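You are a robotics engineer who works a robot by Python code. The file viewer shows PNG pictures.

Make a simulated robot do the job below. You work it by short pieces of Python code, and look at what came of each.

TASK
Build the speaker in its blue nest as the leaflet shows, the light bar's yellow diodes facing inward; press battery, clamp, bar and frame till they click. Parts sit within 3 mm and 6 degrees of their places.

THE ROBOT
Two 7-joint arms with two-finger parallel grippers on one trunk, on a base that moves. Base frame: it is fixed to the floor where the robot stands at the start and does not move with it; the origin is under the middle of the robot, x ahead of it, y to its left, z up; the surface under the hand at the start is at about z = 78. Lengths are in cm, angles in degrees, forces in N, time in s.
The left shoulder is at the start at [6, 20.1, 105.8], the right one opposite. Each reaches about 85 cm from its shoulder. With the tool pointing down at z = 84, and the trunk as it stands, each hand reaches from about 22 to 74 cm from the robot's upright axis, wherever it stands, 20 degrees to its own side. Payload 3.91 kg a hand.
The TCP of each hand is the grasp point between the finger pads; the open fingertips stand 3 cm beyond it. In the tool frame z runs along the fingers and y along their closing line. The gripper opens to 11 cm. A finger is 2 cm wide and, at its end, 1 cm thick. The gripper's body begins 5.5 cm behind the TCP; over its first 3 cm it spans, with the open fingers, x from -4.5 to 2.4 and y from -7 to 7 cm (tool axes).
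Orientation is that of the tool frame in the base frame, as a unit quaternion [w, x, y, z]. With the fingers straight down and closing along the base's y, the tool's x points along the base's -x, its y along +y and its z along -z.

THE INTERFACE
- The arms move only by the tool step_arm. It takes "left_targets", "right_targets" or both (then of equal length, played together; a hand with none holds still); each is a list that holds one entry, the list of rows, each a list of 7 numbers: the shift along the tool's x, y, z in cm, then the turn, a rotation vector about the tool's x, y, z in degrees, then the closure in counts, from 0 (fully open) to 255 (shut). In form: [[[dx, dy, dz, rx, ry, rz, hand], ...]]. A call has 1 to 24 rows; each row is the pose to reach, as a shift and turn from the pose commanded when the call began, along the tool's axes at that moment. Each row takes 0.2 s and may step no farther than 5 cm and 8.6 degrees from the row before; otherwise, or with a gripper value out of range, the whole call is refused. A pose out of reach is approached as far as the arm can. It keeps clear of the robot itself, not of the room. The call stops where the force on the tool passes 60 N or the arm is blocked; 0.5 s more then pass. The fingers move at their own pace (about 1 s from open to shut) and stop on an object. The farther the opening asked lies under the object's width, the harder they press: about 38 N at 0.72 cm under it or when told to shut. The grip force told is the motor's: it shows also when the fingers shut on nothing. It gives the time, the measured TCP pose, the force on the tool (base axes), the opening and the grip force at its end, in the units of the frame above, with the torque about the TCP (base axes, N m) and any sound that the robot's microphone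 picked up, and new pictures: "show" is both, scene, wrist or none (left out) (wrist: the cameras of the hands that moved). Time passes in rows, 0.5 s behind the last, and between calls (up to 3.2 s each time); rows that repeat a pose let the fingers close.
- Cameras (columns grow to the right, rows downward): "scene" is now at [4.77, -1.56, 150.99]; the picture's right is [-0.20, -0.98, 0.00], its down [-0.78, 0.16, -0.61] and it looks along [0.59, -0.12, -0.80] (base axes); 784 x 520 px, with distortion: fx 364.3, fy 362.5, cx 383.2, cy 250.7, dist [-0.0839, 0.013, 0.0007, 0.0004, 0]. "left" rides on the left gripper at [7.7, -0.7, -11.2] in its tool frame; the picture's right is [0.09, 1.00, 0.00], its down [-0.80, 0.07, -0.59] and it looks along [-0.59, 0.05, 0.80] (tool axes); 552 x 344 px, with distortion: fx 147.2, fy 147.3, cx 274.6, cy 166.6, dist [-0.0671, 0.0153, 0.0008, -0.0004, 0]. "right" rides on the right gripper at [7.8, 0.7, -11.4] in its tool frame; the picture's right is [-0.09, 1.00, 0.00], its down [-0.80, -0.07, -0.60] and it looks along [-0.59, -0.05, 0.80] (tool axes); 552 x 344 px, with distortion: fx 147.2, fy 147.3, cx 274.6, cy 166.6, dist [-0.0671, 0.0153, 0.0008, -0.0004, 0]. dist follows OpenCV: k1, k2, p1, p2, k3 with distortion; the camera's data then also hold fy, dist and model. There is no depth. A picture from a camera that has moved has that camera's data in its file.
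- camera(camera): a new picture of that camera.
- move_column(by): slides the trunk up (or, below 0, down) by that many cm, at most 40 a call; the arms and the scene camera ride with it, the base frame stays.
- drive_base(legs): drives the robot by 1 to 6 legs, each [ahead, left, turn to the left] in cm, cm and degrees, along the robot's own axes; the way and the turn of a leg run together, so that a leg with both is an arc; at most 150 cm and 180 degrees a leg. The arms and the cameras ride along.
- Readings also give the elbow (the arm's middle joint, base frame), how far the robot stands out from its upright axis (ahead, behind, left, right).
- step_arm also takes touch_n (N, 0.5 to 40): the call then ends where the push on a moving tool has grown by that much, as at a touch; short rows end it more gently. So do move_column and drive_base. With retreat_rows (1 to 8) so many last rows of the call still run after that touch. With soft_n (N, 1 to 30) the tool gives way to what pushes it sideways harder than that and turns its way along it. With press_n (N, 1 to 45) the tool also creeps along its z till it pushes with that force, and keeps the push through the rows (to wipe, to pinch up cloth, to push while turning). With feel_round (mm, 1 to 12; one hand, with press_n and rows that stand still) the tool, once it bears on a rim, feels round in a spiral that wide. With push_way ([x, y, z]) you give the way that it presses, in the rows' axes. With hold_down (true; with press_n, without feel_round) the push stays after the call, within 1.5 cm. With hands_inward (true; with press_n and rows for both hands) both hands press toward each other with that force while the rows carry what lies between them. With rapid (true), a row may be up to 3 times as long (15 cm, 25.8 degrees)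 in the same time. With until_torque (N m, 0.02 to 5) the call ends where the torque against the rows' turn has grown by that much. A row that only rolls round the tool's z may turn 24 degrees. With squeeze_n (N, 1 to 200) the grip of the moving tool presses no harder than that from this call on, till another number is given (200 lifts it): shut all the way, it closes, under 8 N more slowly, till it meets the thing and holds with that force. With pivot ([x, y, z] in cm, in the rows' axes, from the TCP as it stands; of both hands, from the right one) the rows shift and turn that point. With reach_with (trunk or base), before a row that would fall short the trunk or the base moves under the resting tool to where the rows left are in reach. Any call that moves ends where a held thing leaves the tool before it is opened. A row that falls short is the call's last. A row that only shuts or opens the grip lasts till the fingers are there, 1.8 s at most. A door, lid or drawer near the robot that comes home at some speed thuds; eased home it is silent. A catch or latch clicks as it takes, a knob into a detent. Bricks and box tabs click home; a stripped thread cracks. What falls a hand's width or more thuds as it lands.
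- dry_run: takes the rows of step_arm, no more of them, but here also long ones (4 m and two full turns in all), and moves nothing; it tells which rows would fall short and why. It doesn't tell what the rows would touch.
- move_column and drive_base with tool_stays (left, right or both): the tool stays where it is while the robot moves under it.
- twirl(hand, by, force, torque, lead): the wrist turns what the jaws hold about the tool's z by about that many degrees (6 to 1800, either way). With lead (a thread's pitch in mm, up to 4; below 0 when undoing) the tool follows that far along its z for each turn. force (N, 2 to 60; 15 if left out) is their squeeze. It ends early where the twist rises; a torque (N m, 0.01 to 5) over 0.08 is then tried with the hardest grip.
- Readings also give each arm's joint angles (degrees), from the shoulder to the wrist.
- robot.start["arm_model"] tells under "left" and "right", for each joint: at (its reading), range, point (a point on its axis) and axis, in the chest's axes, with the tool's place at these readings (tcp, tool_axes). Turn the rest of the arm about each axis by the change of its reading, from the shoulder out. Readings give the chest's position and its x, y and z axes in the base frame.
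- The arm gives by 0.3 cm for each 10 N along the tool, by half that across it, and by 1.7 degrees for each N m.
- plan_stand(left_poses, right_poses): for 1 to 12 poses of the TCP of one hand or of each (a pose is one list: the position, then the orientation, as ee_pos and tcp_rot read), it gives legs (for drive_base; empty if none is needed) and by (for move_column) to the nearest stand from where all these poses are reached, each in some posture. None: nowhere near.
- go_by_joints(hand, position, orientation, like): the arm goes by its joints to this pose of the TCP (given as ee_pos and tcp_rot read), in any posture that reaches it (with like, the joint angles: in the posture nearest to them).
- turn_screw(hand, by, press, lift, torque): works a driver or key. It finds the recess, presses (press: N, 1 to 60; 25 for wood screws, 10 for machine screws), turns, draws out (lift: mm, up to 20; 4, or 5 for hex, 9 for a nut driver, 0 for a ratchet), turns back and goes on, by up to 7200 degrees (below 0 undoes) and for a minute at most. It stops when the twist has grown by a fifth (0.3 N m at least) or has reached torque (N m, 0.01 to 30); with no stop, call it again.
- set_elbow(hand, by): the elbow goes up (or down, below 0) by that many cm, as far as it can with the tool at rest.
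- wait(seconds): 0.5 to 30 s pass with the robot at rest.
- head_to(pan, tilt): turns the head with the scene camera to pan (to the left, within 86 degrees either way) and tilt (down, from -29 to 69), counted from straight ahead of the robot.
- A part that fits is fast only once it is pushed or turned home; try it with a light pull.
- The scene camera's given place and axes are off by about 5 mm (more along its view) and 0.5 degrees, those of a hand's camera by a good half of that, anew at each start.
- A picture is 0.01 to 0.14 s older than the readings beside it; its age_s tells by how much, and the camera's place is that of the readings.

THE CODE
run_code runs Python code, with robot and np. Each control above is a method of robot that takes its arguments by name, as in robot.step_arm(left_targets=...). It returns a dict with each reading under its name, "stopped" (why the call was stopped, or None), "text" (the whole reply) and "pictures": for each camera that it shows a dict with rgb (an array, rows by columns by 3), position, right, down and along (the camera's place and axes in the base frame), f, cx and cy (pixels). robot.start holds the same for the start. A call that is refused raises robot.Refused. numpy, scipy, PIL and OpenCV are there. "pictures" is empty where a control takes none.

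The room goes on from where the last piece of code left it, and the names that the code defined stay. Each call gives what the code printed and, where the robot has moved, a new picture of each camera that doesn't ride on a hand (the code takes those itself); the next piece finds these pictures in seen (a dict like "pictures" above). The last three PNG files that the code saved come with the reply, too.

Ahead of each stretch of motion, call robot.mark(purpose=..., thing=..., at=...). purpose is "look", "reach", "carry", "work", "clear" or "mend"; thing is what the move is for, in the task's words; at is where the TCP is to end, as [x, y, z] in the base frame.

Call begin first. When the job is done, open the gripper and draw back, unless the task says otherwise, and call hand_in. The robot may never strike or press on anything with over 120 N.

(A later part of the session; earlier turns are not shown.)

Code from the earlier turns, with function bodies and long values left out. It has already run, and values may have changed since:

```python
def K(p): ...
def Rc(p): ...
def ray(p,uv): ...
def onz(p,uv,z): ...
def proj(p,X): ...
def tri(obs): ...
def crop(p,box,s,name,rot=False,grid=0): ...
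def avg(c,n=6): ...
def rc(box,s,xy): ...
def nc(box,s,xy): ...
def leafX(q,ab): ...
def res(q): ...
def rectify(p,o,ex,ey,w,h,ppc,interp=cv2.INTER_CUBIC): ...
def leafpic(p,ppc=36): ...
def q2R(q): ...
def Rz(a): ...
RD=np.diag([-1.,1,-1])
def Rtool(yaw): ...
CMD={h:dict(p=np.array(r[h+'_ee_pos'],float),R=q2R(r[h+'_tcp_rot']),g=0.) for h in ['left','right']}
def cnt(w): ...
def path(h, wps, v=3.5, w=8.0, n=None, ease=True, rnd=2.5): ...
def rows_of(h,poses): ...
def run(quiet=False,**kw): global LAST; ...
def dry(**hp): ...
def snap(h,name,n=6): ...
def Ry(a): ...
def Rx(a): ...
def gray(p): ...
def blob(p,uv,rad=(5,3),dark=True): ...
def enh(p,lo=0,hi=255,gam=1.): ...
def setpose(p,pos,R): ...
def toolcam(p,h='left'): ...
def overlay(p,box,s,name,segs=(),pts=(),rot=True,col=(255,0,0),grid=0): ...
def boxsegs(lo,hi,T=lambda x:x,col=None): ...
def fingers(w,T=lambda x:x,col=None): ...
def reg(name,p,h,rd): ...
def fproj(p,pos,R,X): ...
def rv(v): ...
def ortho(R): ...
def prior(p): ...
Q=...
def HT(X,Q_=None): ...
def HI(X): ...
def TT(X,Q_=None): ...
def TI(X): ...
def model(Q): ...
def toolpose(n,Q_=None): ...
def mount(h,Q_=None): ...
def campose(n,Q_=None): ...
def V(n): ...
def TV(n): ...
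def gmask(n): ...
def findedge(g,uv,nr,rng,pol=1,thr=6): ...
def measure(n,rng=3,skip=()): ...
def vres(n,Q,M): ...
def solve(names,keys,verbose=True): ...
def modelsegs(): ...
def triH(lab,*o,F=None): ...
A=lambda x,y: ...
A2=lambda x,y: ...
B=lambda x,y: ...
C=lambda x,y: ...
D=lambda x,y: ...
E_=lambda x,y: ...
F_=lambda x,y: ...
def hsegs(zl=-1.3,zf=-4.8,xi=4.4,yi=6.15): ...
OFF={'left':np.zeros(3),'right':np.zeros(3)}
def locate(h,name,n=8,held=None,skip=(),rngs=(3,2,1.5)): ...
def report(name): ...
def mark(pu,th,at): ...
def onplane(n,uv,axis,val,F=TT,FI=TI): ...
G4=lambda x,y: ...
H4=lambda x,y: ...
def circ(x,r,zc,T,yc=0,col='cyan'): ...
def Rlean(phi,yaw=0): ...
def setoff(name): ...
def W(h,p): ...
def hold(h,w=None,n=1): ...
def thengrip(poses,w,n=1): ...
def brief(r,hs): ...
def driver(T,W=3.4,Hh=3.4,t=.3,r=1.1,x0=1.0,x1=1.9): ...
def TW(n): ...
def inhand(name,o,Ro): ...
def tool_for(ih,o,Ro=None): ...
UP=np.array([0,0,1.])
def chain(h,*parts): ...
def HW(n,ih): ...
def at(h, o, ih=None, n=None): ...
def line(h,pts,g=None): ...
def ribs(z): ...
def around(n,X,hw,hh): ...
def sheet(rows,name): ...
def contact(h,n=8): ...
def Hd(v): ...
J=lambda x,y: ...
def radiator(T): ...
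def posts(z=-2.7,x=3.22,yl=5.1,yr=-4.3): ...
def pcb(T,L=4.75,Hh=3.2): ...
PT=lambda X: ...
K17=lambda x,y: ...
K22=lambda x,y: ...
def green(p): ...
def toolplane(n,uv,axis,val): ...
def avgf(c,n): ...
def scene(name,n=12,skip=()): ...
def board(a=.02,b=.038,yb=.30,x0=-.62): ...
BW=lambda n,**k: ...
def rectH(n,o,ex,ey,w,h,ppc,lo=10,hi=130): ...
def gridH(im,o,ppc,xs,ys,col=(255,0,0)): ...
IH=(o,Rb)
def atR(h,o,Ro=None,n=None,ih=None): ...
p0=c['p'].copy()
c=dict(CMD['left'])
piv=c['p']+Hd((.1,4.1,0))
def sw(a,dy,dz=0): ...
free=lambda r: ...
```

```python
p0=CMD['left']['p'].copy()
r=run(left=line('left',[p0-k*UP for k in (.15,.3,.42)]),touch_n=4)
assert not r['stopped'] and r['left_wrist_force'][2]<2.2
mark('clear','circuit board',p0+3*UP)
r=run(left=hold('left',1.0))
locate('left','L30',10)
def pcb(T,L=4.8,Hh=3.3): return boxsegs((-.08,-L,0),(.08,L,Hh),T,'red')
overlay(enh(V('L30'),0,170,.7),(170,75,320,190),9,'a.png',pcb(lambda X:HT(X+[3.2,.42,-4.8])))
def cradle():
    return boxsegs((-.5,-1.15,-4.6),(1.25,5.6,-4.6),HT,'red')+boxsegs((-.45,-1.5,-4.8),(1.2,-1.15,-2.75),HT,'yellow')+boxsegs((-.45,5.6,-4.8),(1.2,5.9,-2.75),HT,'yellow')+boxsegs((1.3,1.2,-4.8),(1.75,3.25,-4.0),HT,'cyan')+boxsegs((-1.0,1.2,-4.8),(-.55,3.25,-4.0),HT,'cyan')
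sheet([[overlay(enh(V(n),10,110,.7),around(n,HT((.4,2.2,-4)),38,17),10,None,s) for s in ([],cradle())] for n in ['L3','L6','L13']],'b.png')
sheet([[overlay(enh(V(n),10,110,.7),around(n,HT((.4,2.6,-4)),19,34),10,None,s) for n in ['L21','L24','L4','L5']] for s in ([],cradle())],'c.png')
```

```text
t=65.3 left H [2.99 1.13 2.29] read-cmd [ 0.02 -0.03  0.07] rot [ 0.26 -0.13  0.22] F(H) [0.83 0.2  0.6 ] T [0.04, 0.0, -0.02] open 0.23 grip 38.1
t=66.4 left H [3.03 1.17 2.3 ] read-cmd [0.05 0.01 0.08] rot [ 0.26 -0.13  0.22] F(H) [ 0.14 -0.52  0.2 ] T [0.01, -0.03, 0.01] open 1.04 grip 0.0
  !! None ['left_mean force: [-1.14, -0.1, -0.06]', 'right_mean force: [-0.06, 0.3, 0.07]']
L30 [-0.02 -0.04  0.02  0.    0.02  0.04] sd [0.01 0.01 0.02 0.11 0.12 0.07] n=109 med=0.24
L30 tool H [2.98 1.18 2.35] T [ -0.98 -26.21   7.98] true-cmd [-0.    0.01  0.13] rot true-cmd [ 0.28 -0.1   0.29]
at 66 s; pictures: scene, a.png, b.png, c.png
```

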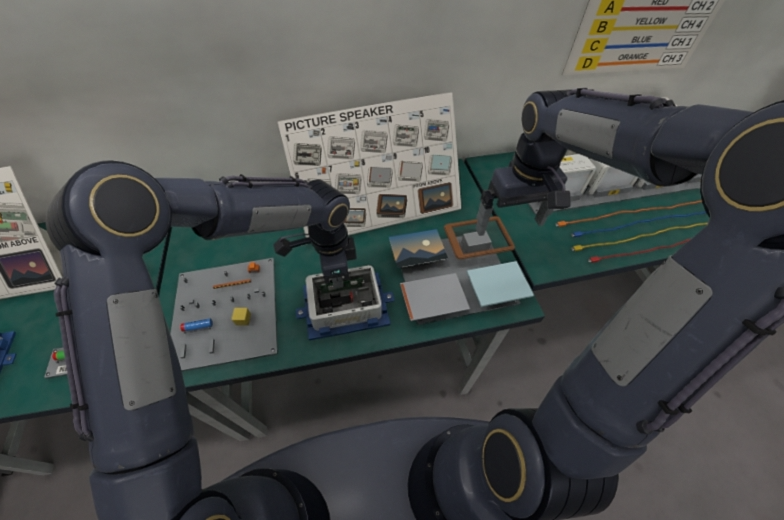

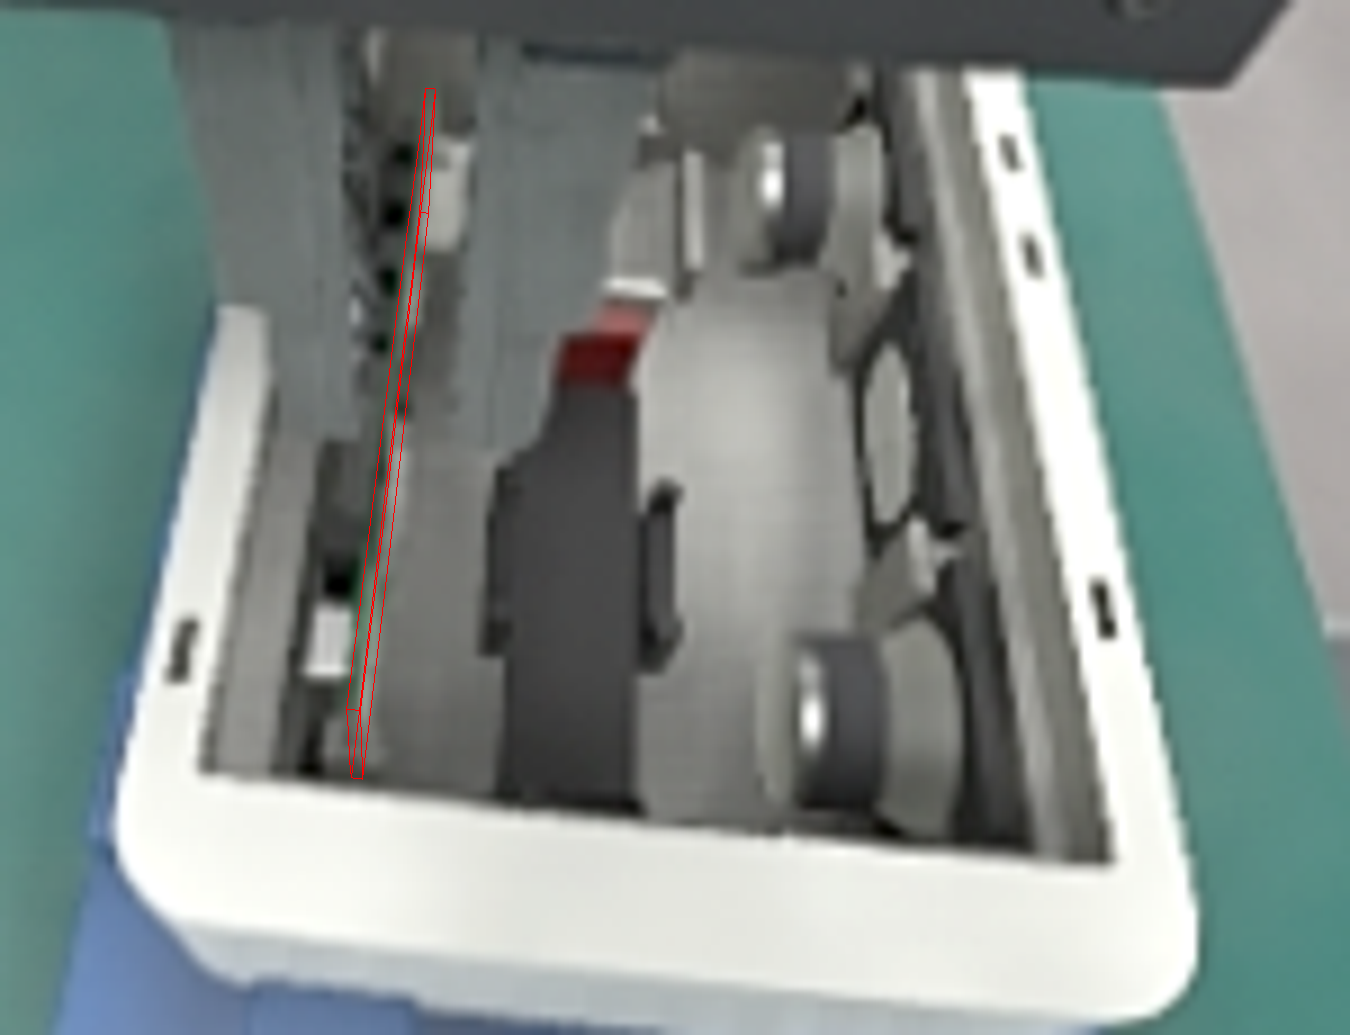

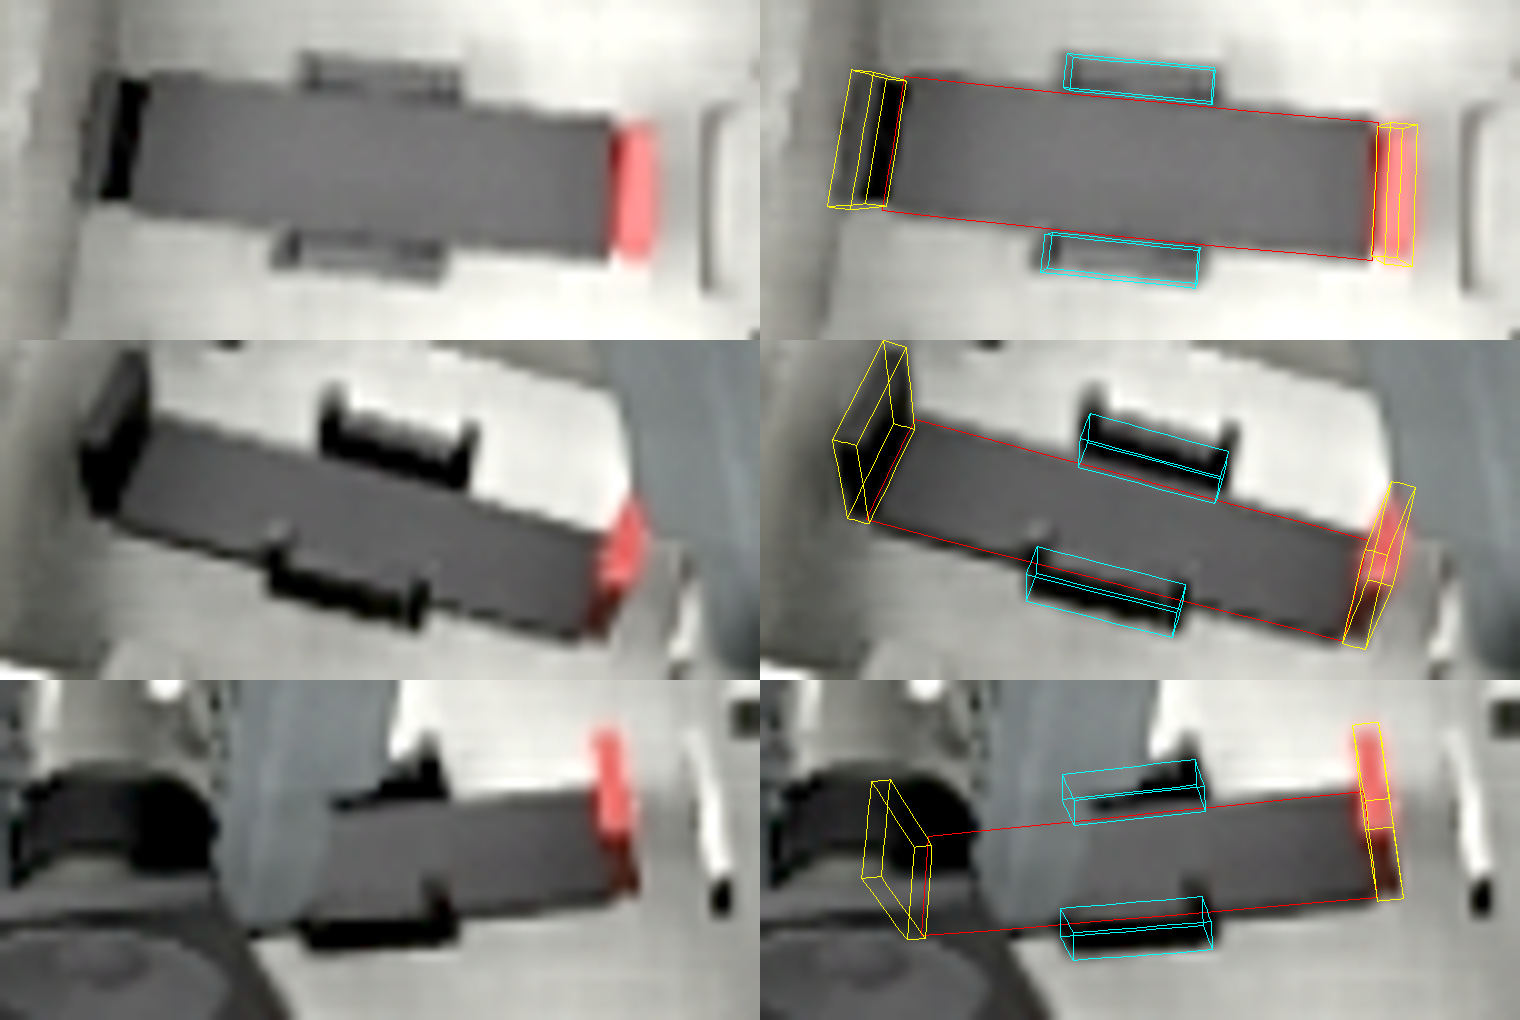

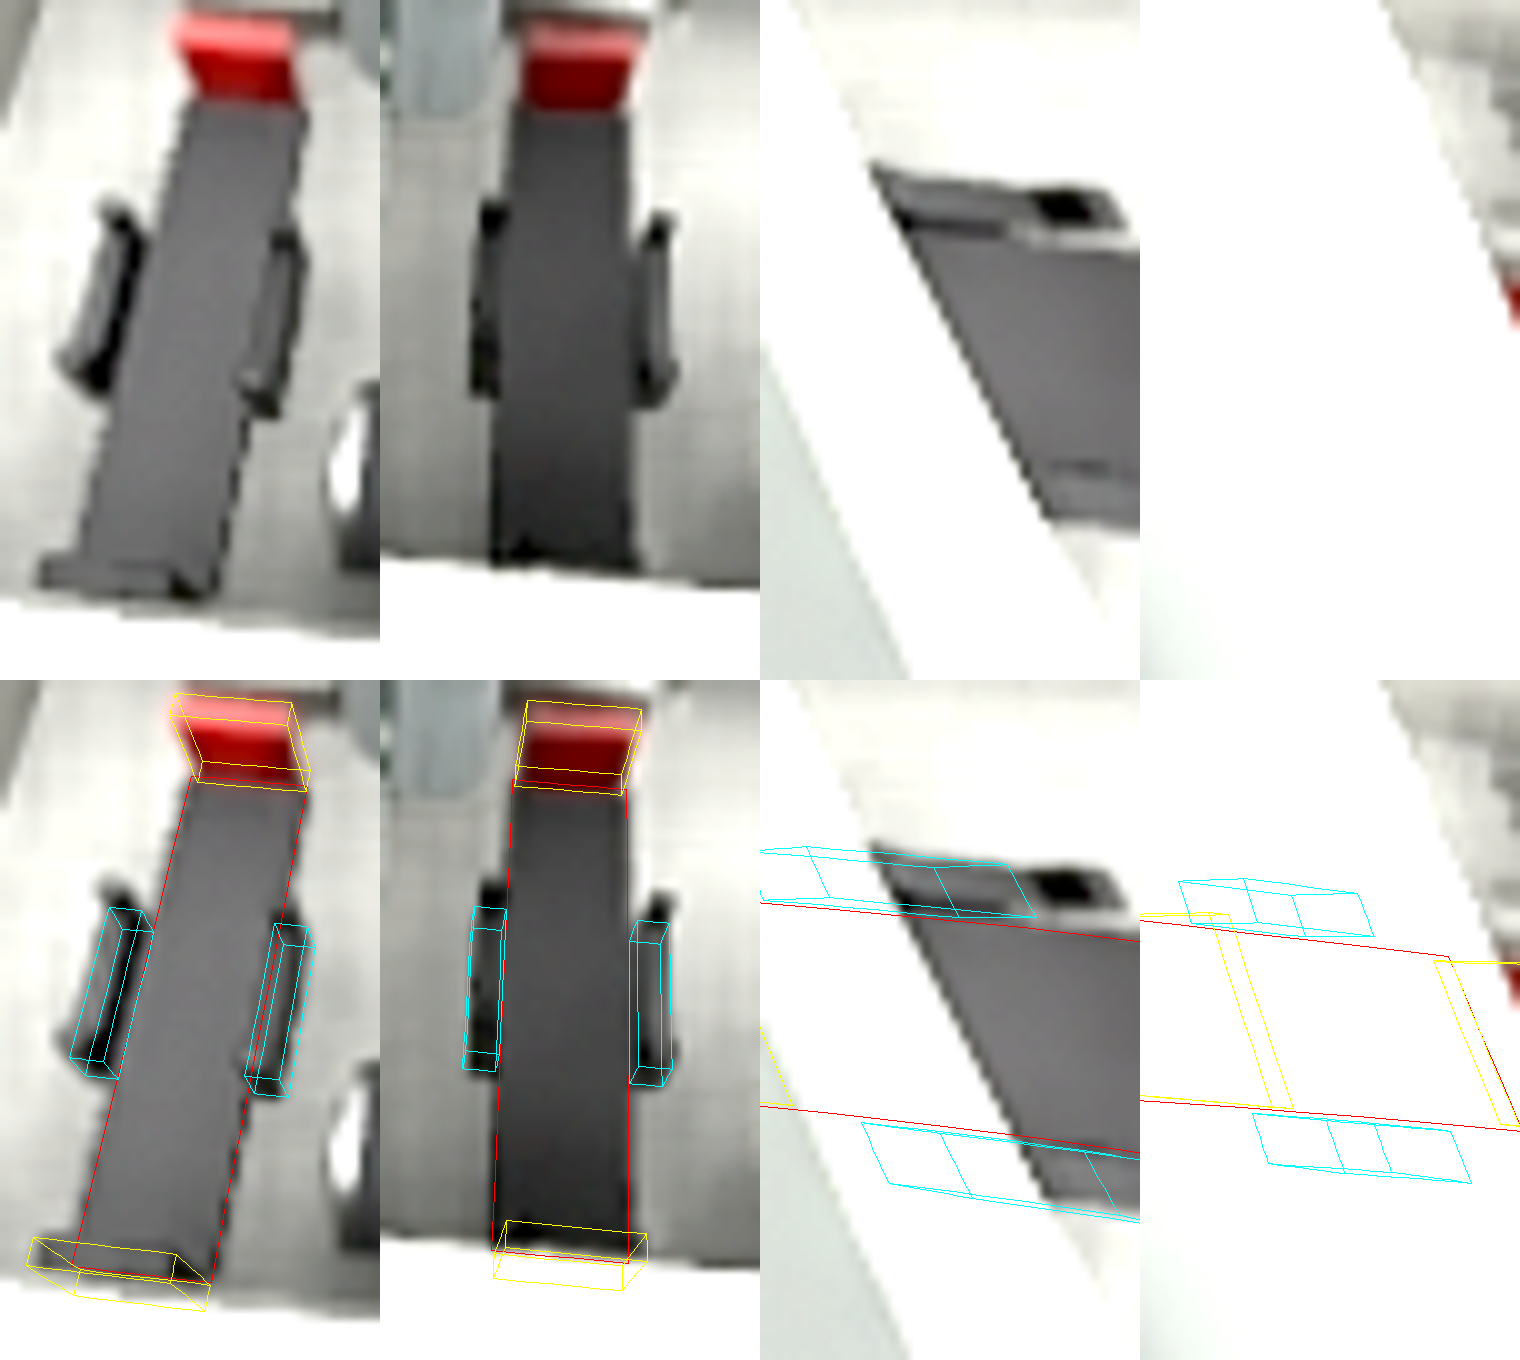

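```python
def cyl(T,y0,y1,r=.9,col='red'):
    a=np.linspace(0,2*np.pi,25);s=[(T(np.c_[r*np.cos(a),y+0*a,r*np.sin(a)]),col) for y in (y0,y1)];return s
OFF['left']=np.array([-.08,.12,0.2])
c=CMD['left']['p'].copy()
mark('reach','battery',TT((-3.1,5.75,3.9)))
ps=chain('left',([(c+Hd((-.1,0,1.7)),None,None)],dict(n=1)),([(W('left',HT((2.6,4,5.5))),Rlean(0,-90),None),(W('left',TT((-2.9,-1,9.3))),None,3.2),(W('left',TT((-3.1,5.0,7.8))),None,None),(W('left',TT((-3.1,5.75,6.0))),None,None)],dict(v=3.5,rnd=2)))
r=run(left=ps)
locate('left','L31',10);setoff('L31')
BT=lambda X:TT(X+[-3.1,5.75,.9])
sheet([[overlay(enh(V(n),0,200,.8),around(n,BT(np.zeros(3)),16,42),12,None,cyl(BT,-3.25,3.25)) for n in ['L31','L17','L22']]],'a.png')
sheet([[overlay(enh(V(n),0,200,.8),around(n,BT(np.zeros(3)),48,18),12,None,cyl(BT,-3.25,3.25))] for n in ['L4','L11','L12']],'b.png')
```

```text
t=69.9 left H [ 0.98 32.84  0.6 ] read-cmd [ 0.06 -0.17  0.43] rot [ 0.08  0.09 -0.13] F(H) [-0.61 -0.03  1.  ] T [-0.01, 0.0, -0.03] open 3.19 grip 0.1
L31 [ 0.05  0.03  0.02 -0.   -0.03 -0.01] sd [0.03 0.02 0.03 0.11 0.11 0.08] n=52 med=0.10
L31 tool H [ 1.   32.93  0.47] T [-2.97  5.53  6.11] true-cmd [ 0.08 -0.08  0.31] rot true-cmd [ 0.08  0.12 -0.16]
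at 70 s; pictures: scene, a.png, b.png
```

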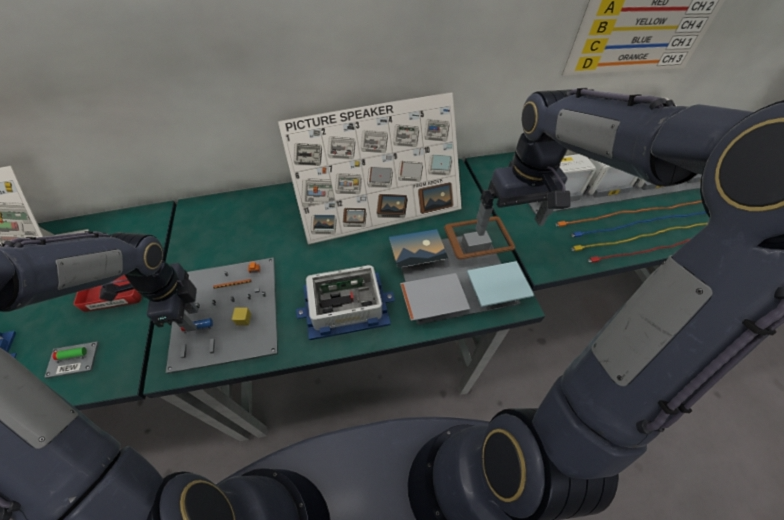

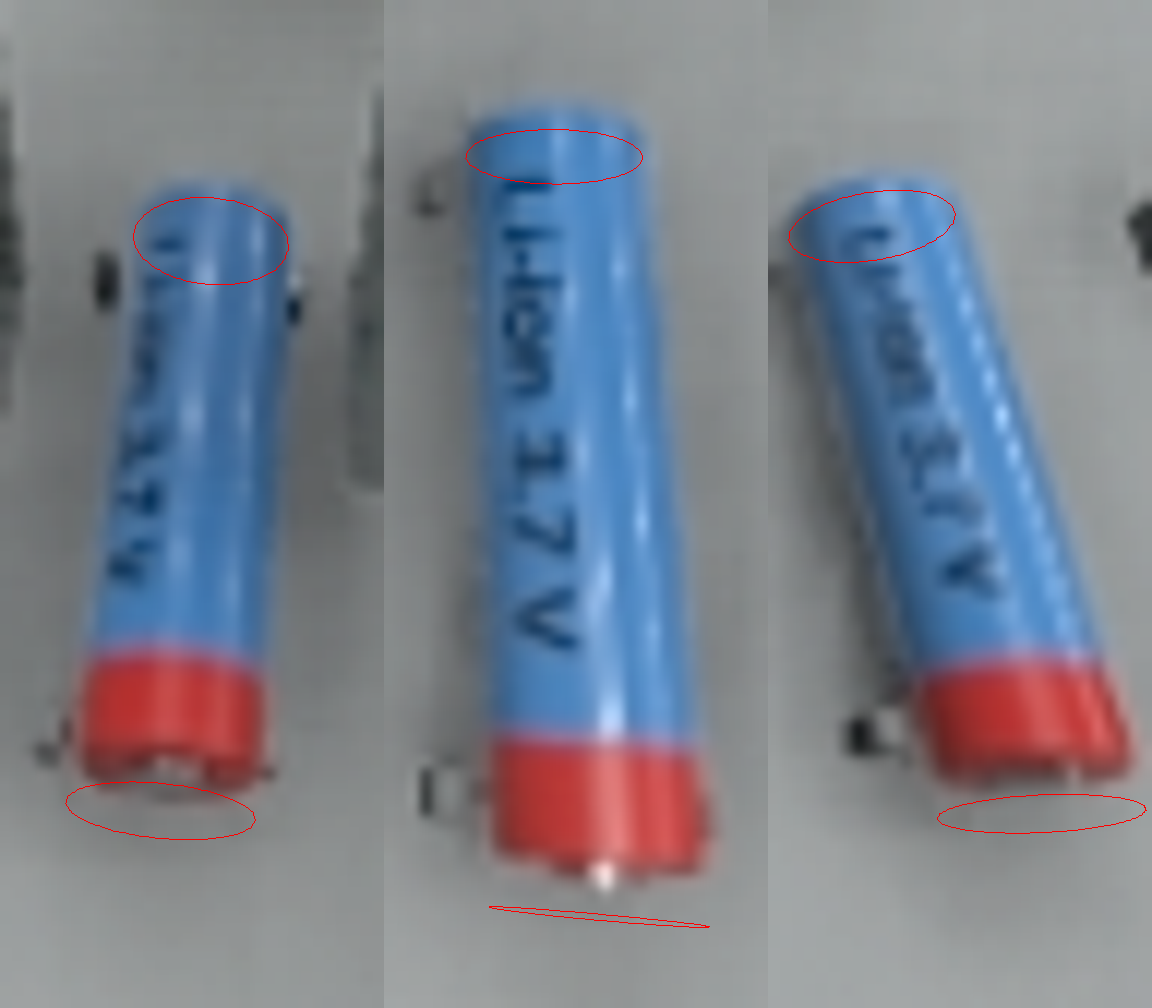

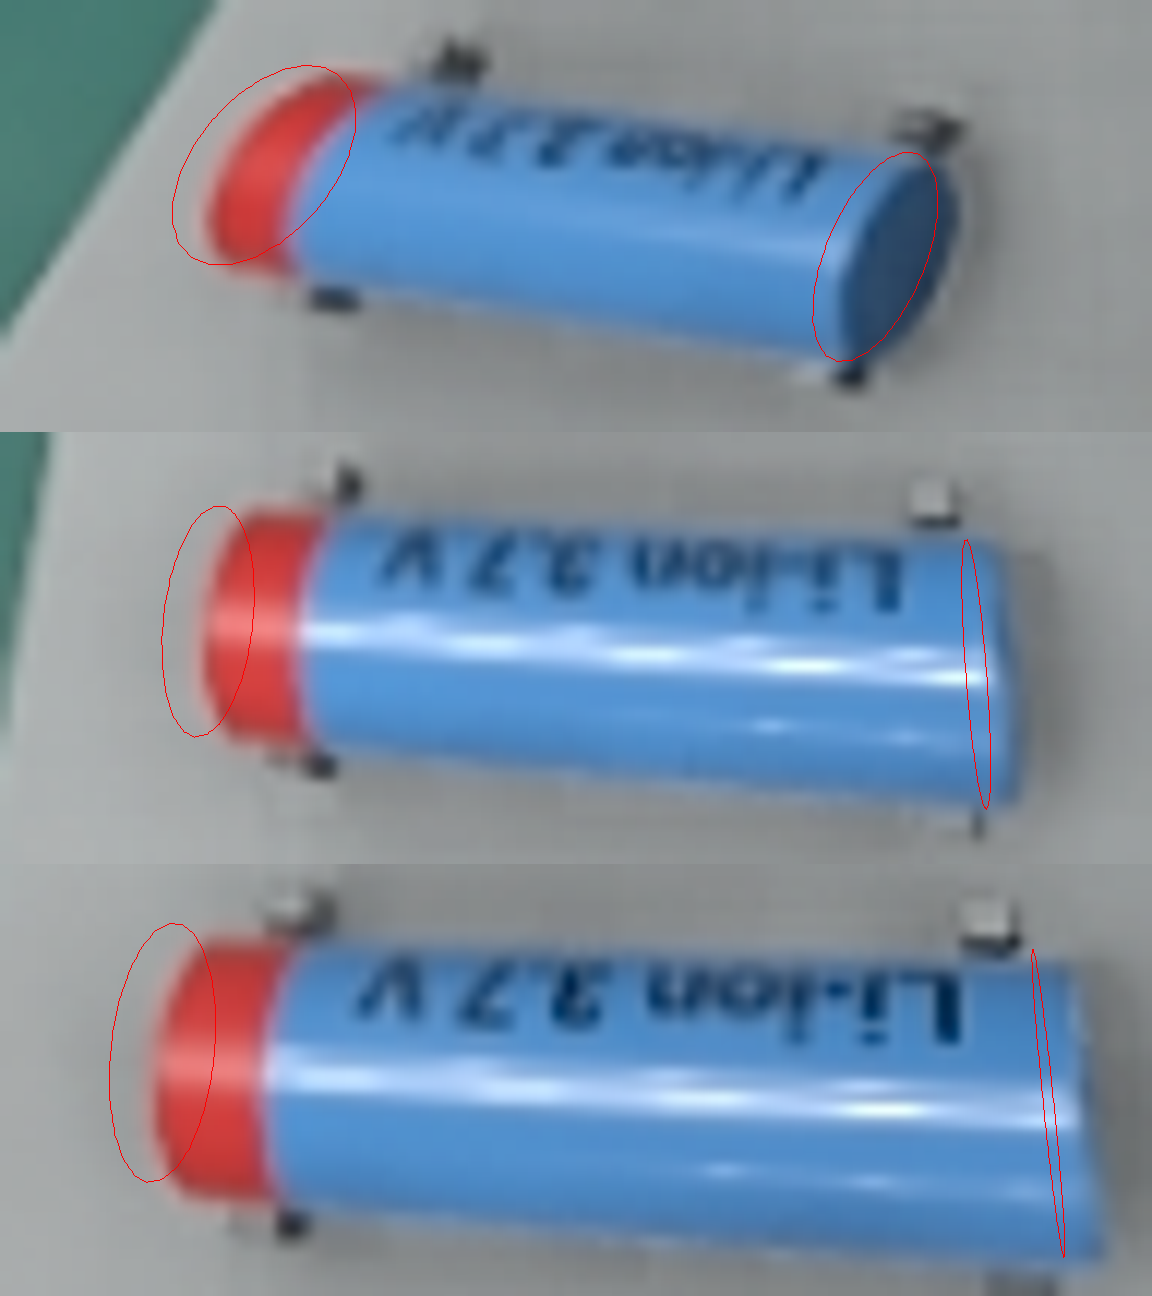

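```python
ps=path('left',[(W('left',TT((-3.11,5.52,3.82))),None,None)],n=3)
r=run(left=thengrip(ps+[ps[-1]],0),squeeze_n=30)
locate('left','L32',8,held=((-3.5,-1.2,1.8),(3.5,1.2,4)))
BT=lambda X:TT(X+[-3.13,5.52,.9])
im1=overlay(enh(V('L32'),0,200,.8),(250,90,302,180),12,None,cyl(BT,-3.23,3.1))
assert 1.6<r['left_opening']<1.9
IH=inhand('L32',BT(np.zeros(3)),Rz(Q['T'][3]));print(IH[0]);IH=(IH[0]*[1,0,1],(Rz(-90)@RD).T)
OFF['left']=np.array([.0,-.05,.22])
t1,R1_=tool_for(IH,HT((.37,2.22,-1.1)),Rz(Q['H'][3]+180))
mark('carry','battery',t1-1.6*UP)
c=CMD['left']['p']
ps=path('left',[(c+7.4*UP,None,None),(W('left',t1+3.6*UP),None,None),(W('left',t1),None,None)],n=24,rnd=2.5)
yaws=np.r_[-90,np.linspace(-90,90,23)[1:],90]
ps=[(p,Rlean(0,a),g) for (p,R,g),a in zip(ps,yaws)]
print(np.array([HI(p) for p,_,_ in ps])[[0,1,2,3,4,16,17,18,19,20,21,22,23]]);dry(left=ps)
r=run(left=ps)
locate('left','L33',10,held=((-3.5,-1.2,1.8),(3.5,1.2,4)))
print('battery in H',HI(HW('L33',IH)([(0,3.23,0),(0,-3.23,0)])))
sheet([[im1,overlay(enh(V('L33'),0,200,.8),(250,90,302,180),12,None,cyl(HW('L33',IH),-3.23,3.1)+cradle())]],'a.png');overlay(enh(V('L33'),0,200,.8),(190,40,370,190),8,'b.png',modelsegs()+pcb(lambda X:HT(X+[3.2,.42,-4.8])))
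```

```text
t=72.3 left H [ 0.66 32.88 -1.85] read-cmd [-0.12 -0.14  0.27] rot [-0.09  0.08 -0.13] F(H) [ 0.51 -0.77 -0.1 ] T [-0.01, -0.02, 0.04] open 1.68 grip 26.8
  !! None ['left_mean force: [0.28, -0.02, -0.04]', 'right_mean force: [-0.15, -0.05, -0.08]']
L32 [ 0.08  0.06 -0.01  0.01 -0.04  0.02] sd [0.03 0.02 0.03 0.12 0.11 0.08] n=47 med=0.11
L32 tool H [ 0.81 32.95 -1.88] T [-3.17  5.55  3.76] true-cmd [ 0.02 -0.06  0.25] rot true-cmd [-0.06  0.1  -0.15]
[-0.03  0.04  2.86]
[[ 0.8  33.01 -1.21]
 [ 0.8  33.01  0.6 ]
 [ 0.8  33.01  2.42]
 [ 0.79 32.8   4.02]
 [ 0.78 31.94  4.98]
 [ 0.49 10.45  5.18]
 [ 0.46  8.63  5.17]
 [ 0.44  6.81  5.16]
 [ 0.41  5.    5.15]
 [ 0.39  3.43  5.  ]
 [ 0.38  2.34  4.21]
 [ 0.38  2.24  2.45]
 [ 0.38  2.24  1.54]]
every row is in reach
t=78.2 left H [0.34 2.24 1.63] read-cmd [-0.04 -0.01  0.09] rot [ 0.25 -0.07 -0.21] F(H) [-0.16 -0.48 -1.1 ] T [-0.01, -0.02, 0.02] open 1.68 grip 26.9
L33 [ 0.02 -0.13 -0.04 -0.    0.    0.06] sd [0.01 0.   0.01 0.1  0.11 0.05] n=144 med=0.30
L33 tool H [0.35 2.1  1.6 ] T [ -3.61 -25.3    7.23] true-cmd [-0.01 -0.15  0.06] rot true-cmd [ 0.18 -0.23 -0.09]
battery in H [[ 0.36 -1.1  -1.27]
 [ 0.37  5.36 -1.25]]
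at 78 s; pictures: scene, a.png, b.png
```

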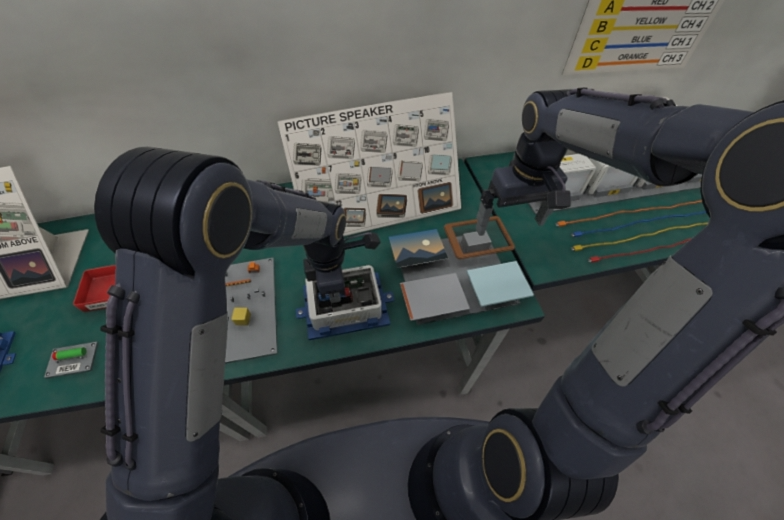

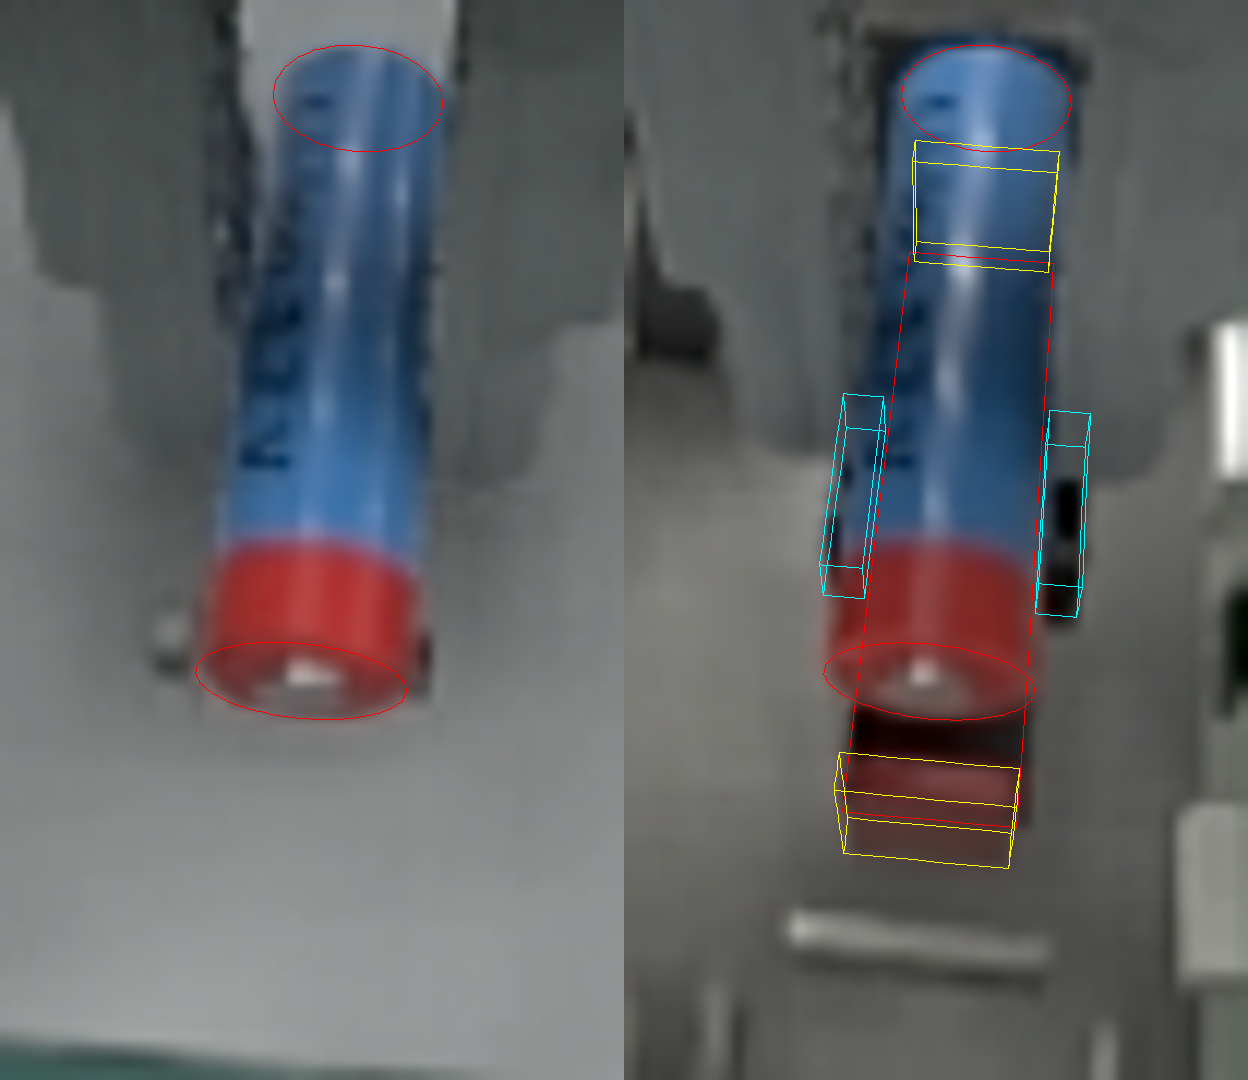

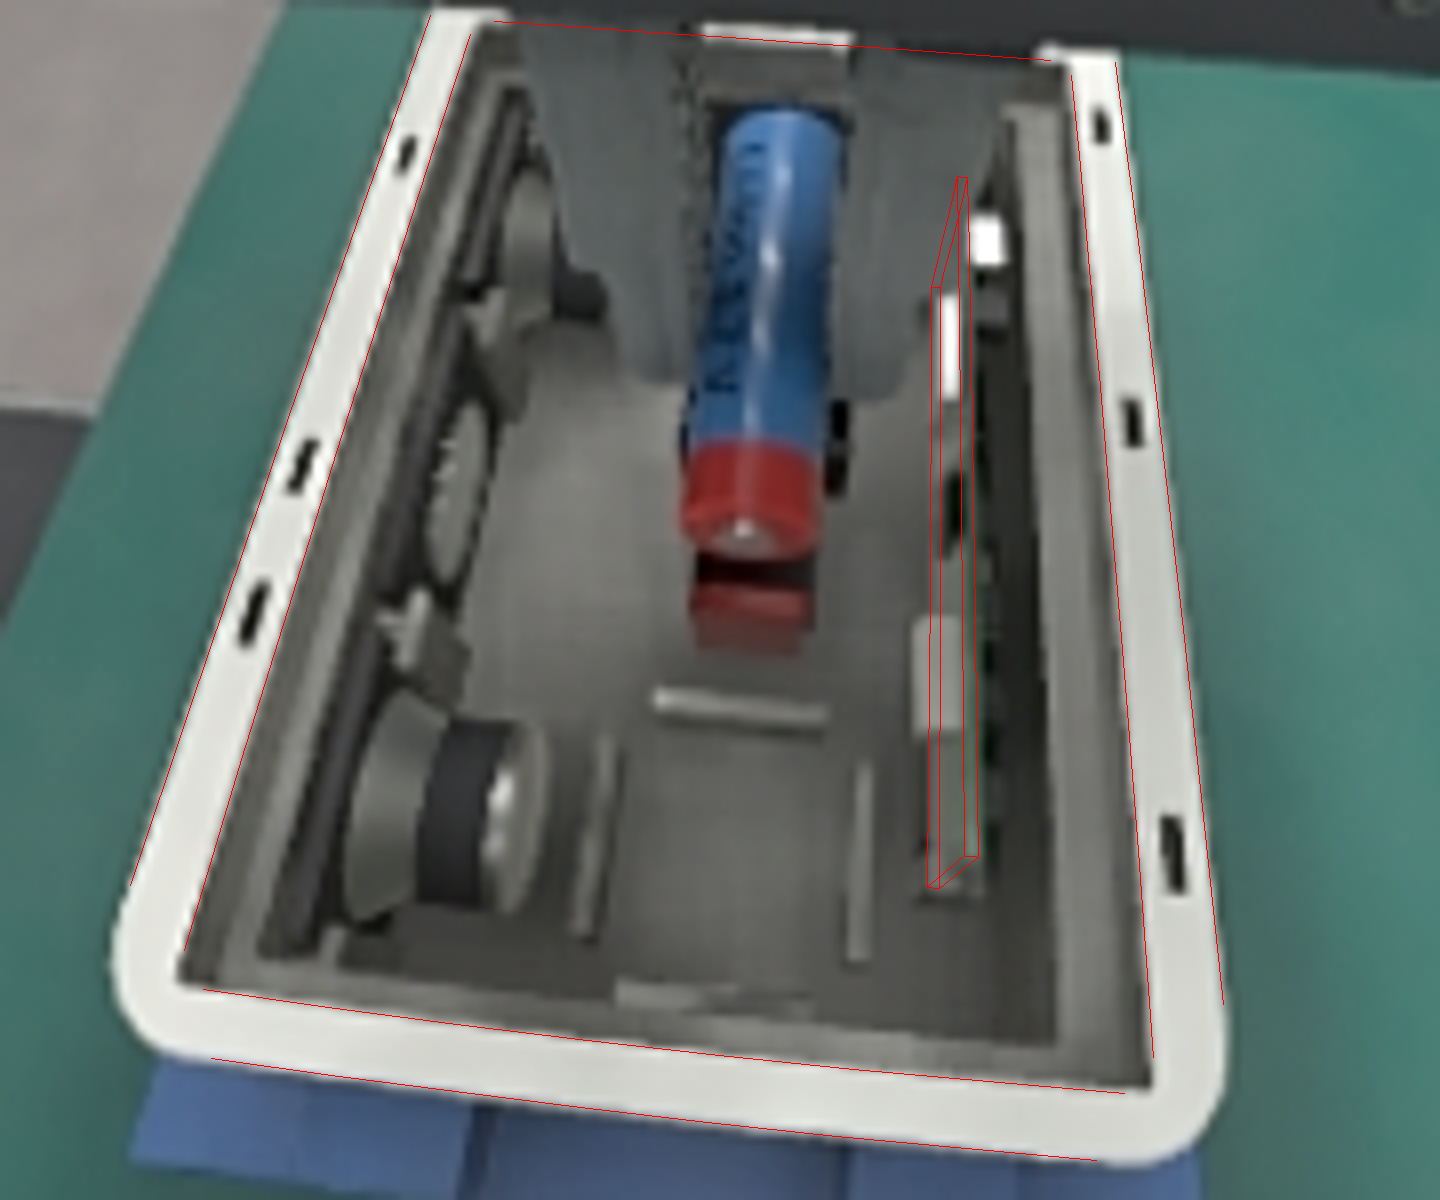

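```python
ps=line('left',[at('left',o) for o in [(.38,2.2,-1.55),(.38,2.2,-1.85),(.38,2.2,-2.1),(.38,2.2,-2.35),(.38,2.2,-2.6),(.38,2.2,-2.8),(.38,2.2,-3.0)]])
r=run(left=ps,touch_n=4)
locate('left','L34',8,held=((-3.5,-1.2,1.8),(3.5,1.2,4)))
print('battery in H',HI(HW('L34',IH)([(0,3.23,0),(0,-3.23,0)])))
sheet([[overlay(enh(V('L34'),0,160,.8),(250,90,302,180),12,None,s) for s in ([],cyl(HW('L34',IH),-3.23,3.1)+cradle())]],'a.png')
```

```text
t=80.4 left H [0.49 2.2  0.15] read-cmd [ 0.12 -0.1   0.35] rot [ 0.09 -0.08 -0.21] F(H) [-0.22 -1.79 -0.6 ] T [-0.05, 0.02, -0.03] open 1.68 grip 26.8
  !! stopped in row 7 (left hand): the force on the tool changed by as much as was asked; the commanded pose now lies on the row's line, as far along as the tool got ["stopped in row 7 (left hand): the force on the tool changed by as much as was asked; the commanded pose now lies on the row's line, as far along as the tool got"]
L34 [-0.09 -0.16 -0.01  0.02  0.03  0.04] sd [0.01 0.   0.01 0.1  0.11 0.05] n=135 med=0.23
L34 tool H [0.39 2.1  0.07] T [ -3.56 -25.29   5.7 ] true-cmd [-0.09 -0.11 -0.08] rot true-cmd [ 0.12 -0.17 -0.14]
battery in H [[ 0.4  -1.1  -2.8 ]
 [ 0.41  5.36 -2.79]]
at 80 s; pictures: scene, a.png
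```

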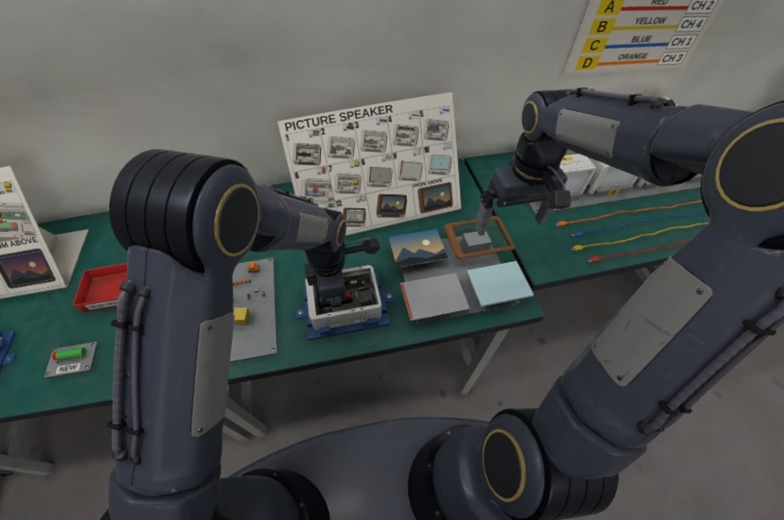

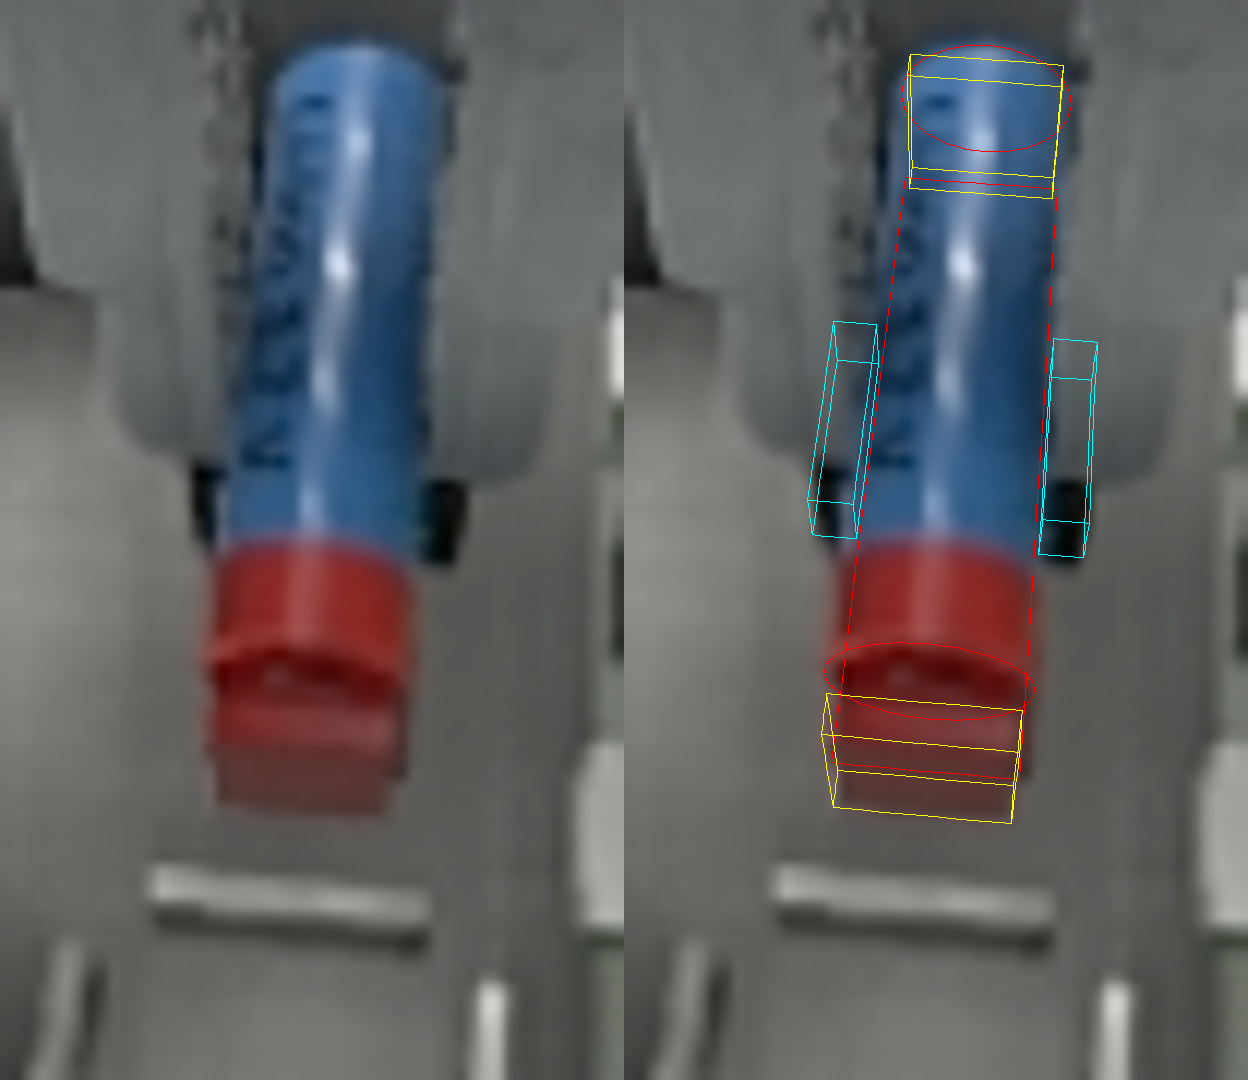

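```python
c=CMD['left']['p'].copy()
mark('work','battery',c)
r=run(left=line('left',[c+.03*UP],2.3)+line('left',[c+Hd((-.02,.05,.8)),c+Hd((-.02,.08,1.5))],2.3)+line('left',[c+Hd((-.02,.08,1.5))],0.0))
locate('left','L35',8)
BH=lambda z:(lambda X:HT(X*[1,-1,1]+[.37,2.18,z]))
sheet([[overlay(enh(V('L35'),0,160,.8),(255,85,302,150),11,None,s) for s in ([],cyl(BH(-3.75),2.25,3.1),cyl(BH(-3.35),2.25,3.1))]],'a.png')
```

```text
t=82.7 left H [0.38 2.31 1.65] read-cmd [-0.1   0.02  0.  ] rot [ 0.49  0.03 -0.21] F(H) [-0.43  1.36 -0.1 ] T [-0.02, 0.02, 0.03] open 0.0 grip 29.7
L35 [-0.03 -0.08  0.04 -0.02  0.02  0.05] sd [0.01 0.   0.01 0.1  0.11 0.05] n=149 med=0.28
L35 tool H [0.33 2.16 1.7 ] T [ -3.63 -25.24   7.33] true-cmd [-0.13 -0.13  0.05] rot true-cmd [ 0.34  0.03 -0.1 ]
at 83 s; pictures: scene, a.png
```

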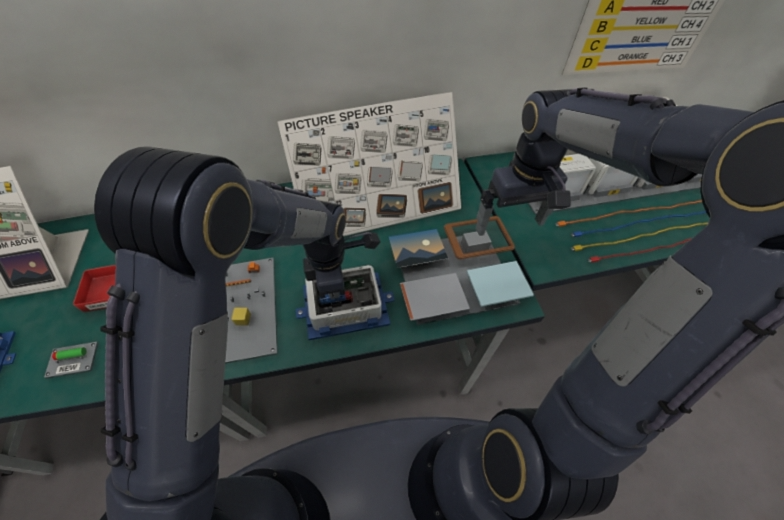

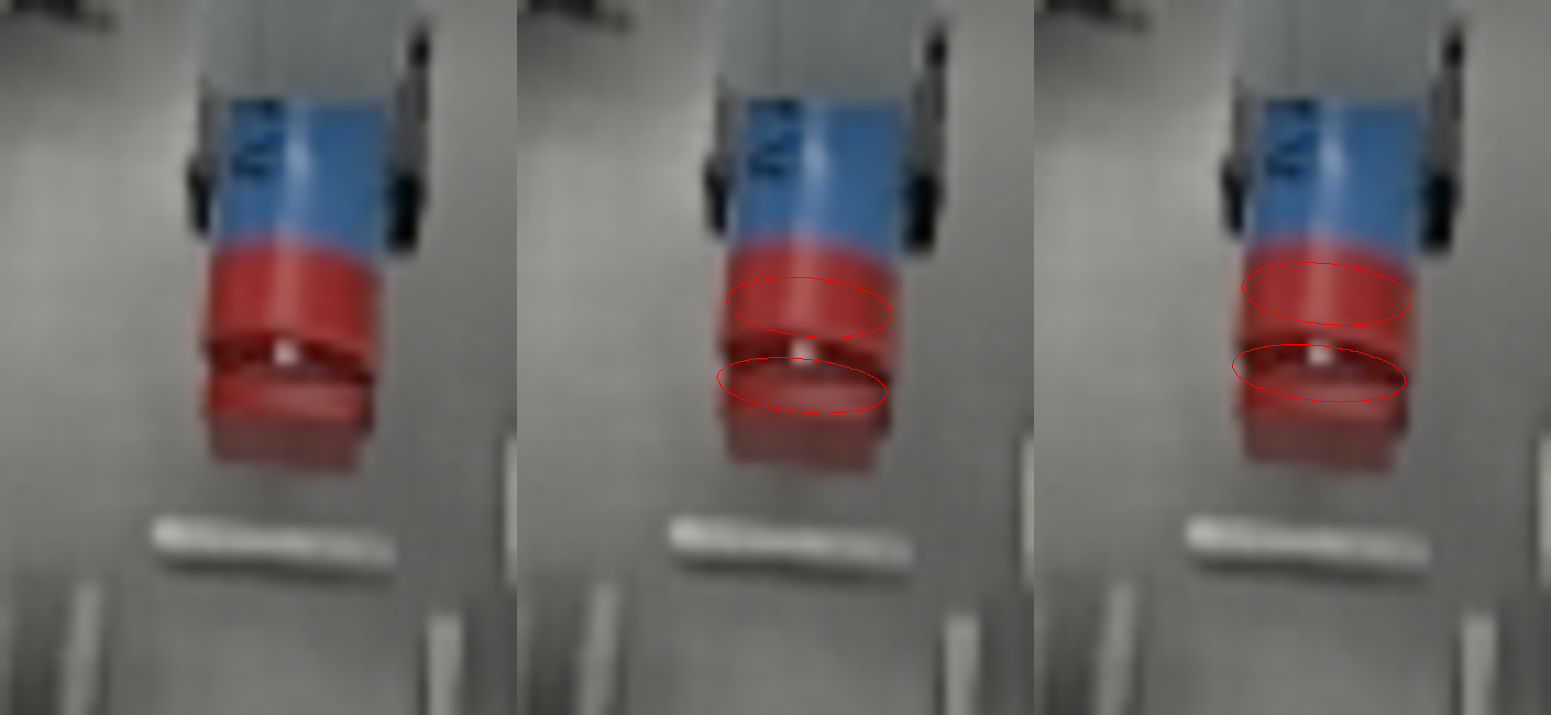

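```python
c=CMD['left']['p'].copy()+Hd((.03,.03,0))
r=run(left=line('left',[c-k*UP for k in (.4,.75,1.0,1.25,1.5,1.7,1.9,2.1)]),touch_n=24)
locate('left','L36',8)
sheet([[overlay(enh(V('L36'),0,160,.8),(255,85,302,150),11,None,s) for s in ([],cyl(BH(-3.75),2.15,3.1),cyl(BH(-3.35),2.15,3.1))]],'a.png')
```

```text
t=85.1 left H [0.5  2.44 0.51] read-cmd [-0.02  0.13  0.96] rot [ 0.16  0.01 -0.21] F(H) [-0.58  1.79  4.9 ] T [-0.02, -0.03, 0.0] open 0.0 grip 29.8
  !! stopped in row 8 (left hand): the force on the tool changed by as much as was asked; the commanded pose now lies on the row's line, as far along as the tool got ['heard: snap', "stopped in row 8 (left hand): the force on the tool changed by as much as was asked; the commanded pose now lies on the row's line, as far along as the tool got"]
L36 [-0.05 -0.17  0.03  0.02  0.05  0.05] sd [0.01 0.   0.01 0.1  0.11 0.05] n=139 med=0.27
L36 tool H [0.46 2.26 0.51] T [ -3.5  -25.14   6.14] true-cmd [-0.02 -0.19  0.  ] rot true-cmd [ 0.23  0.02 -0.11]
at 85 s; pictures: scene, a.png
```

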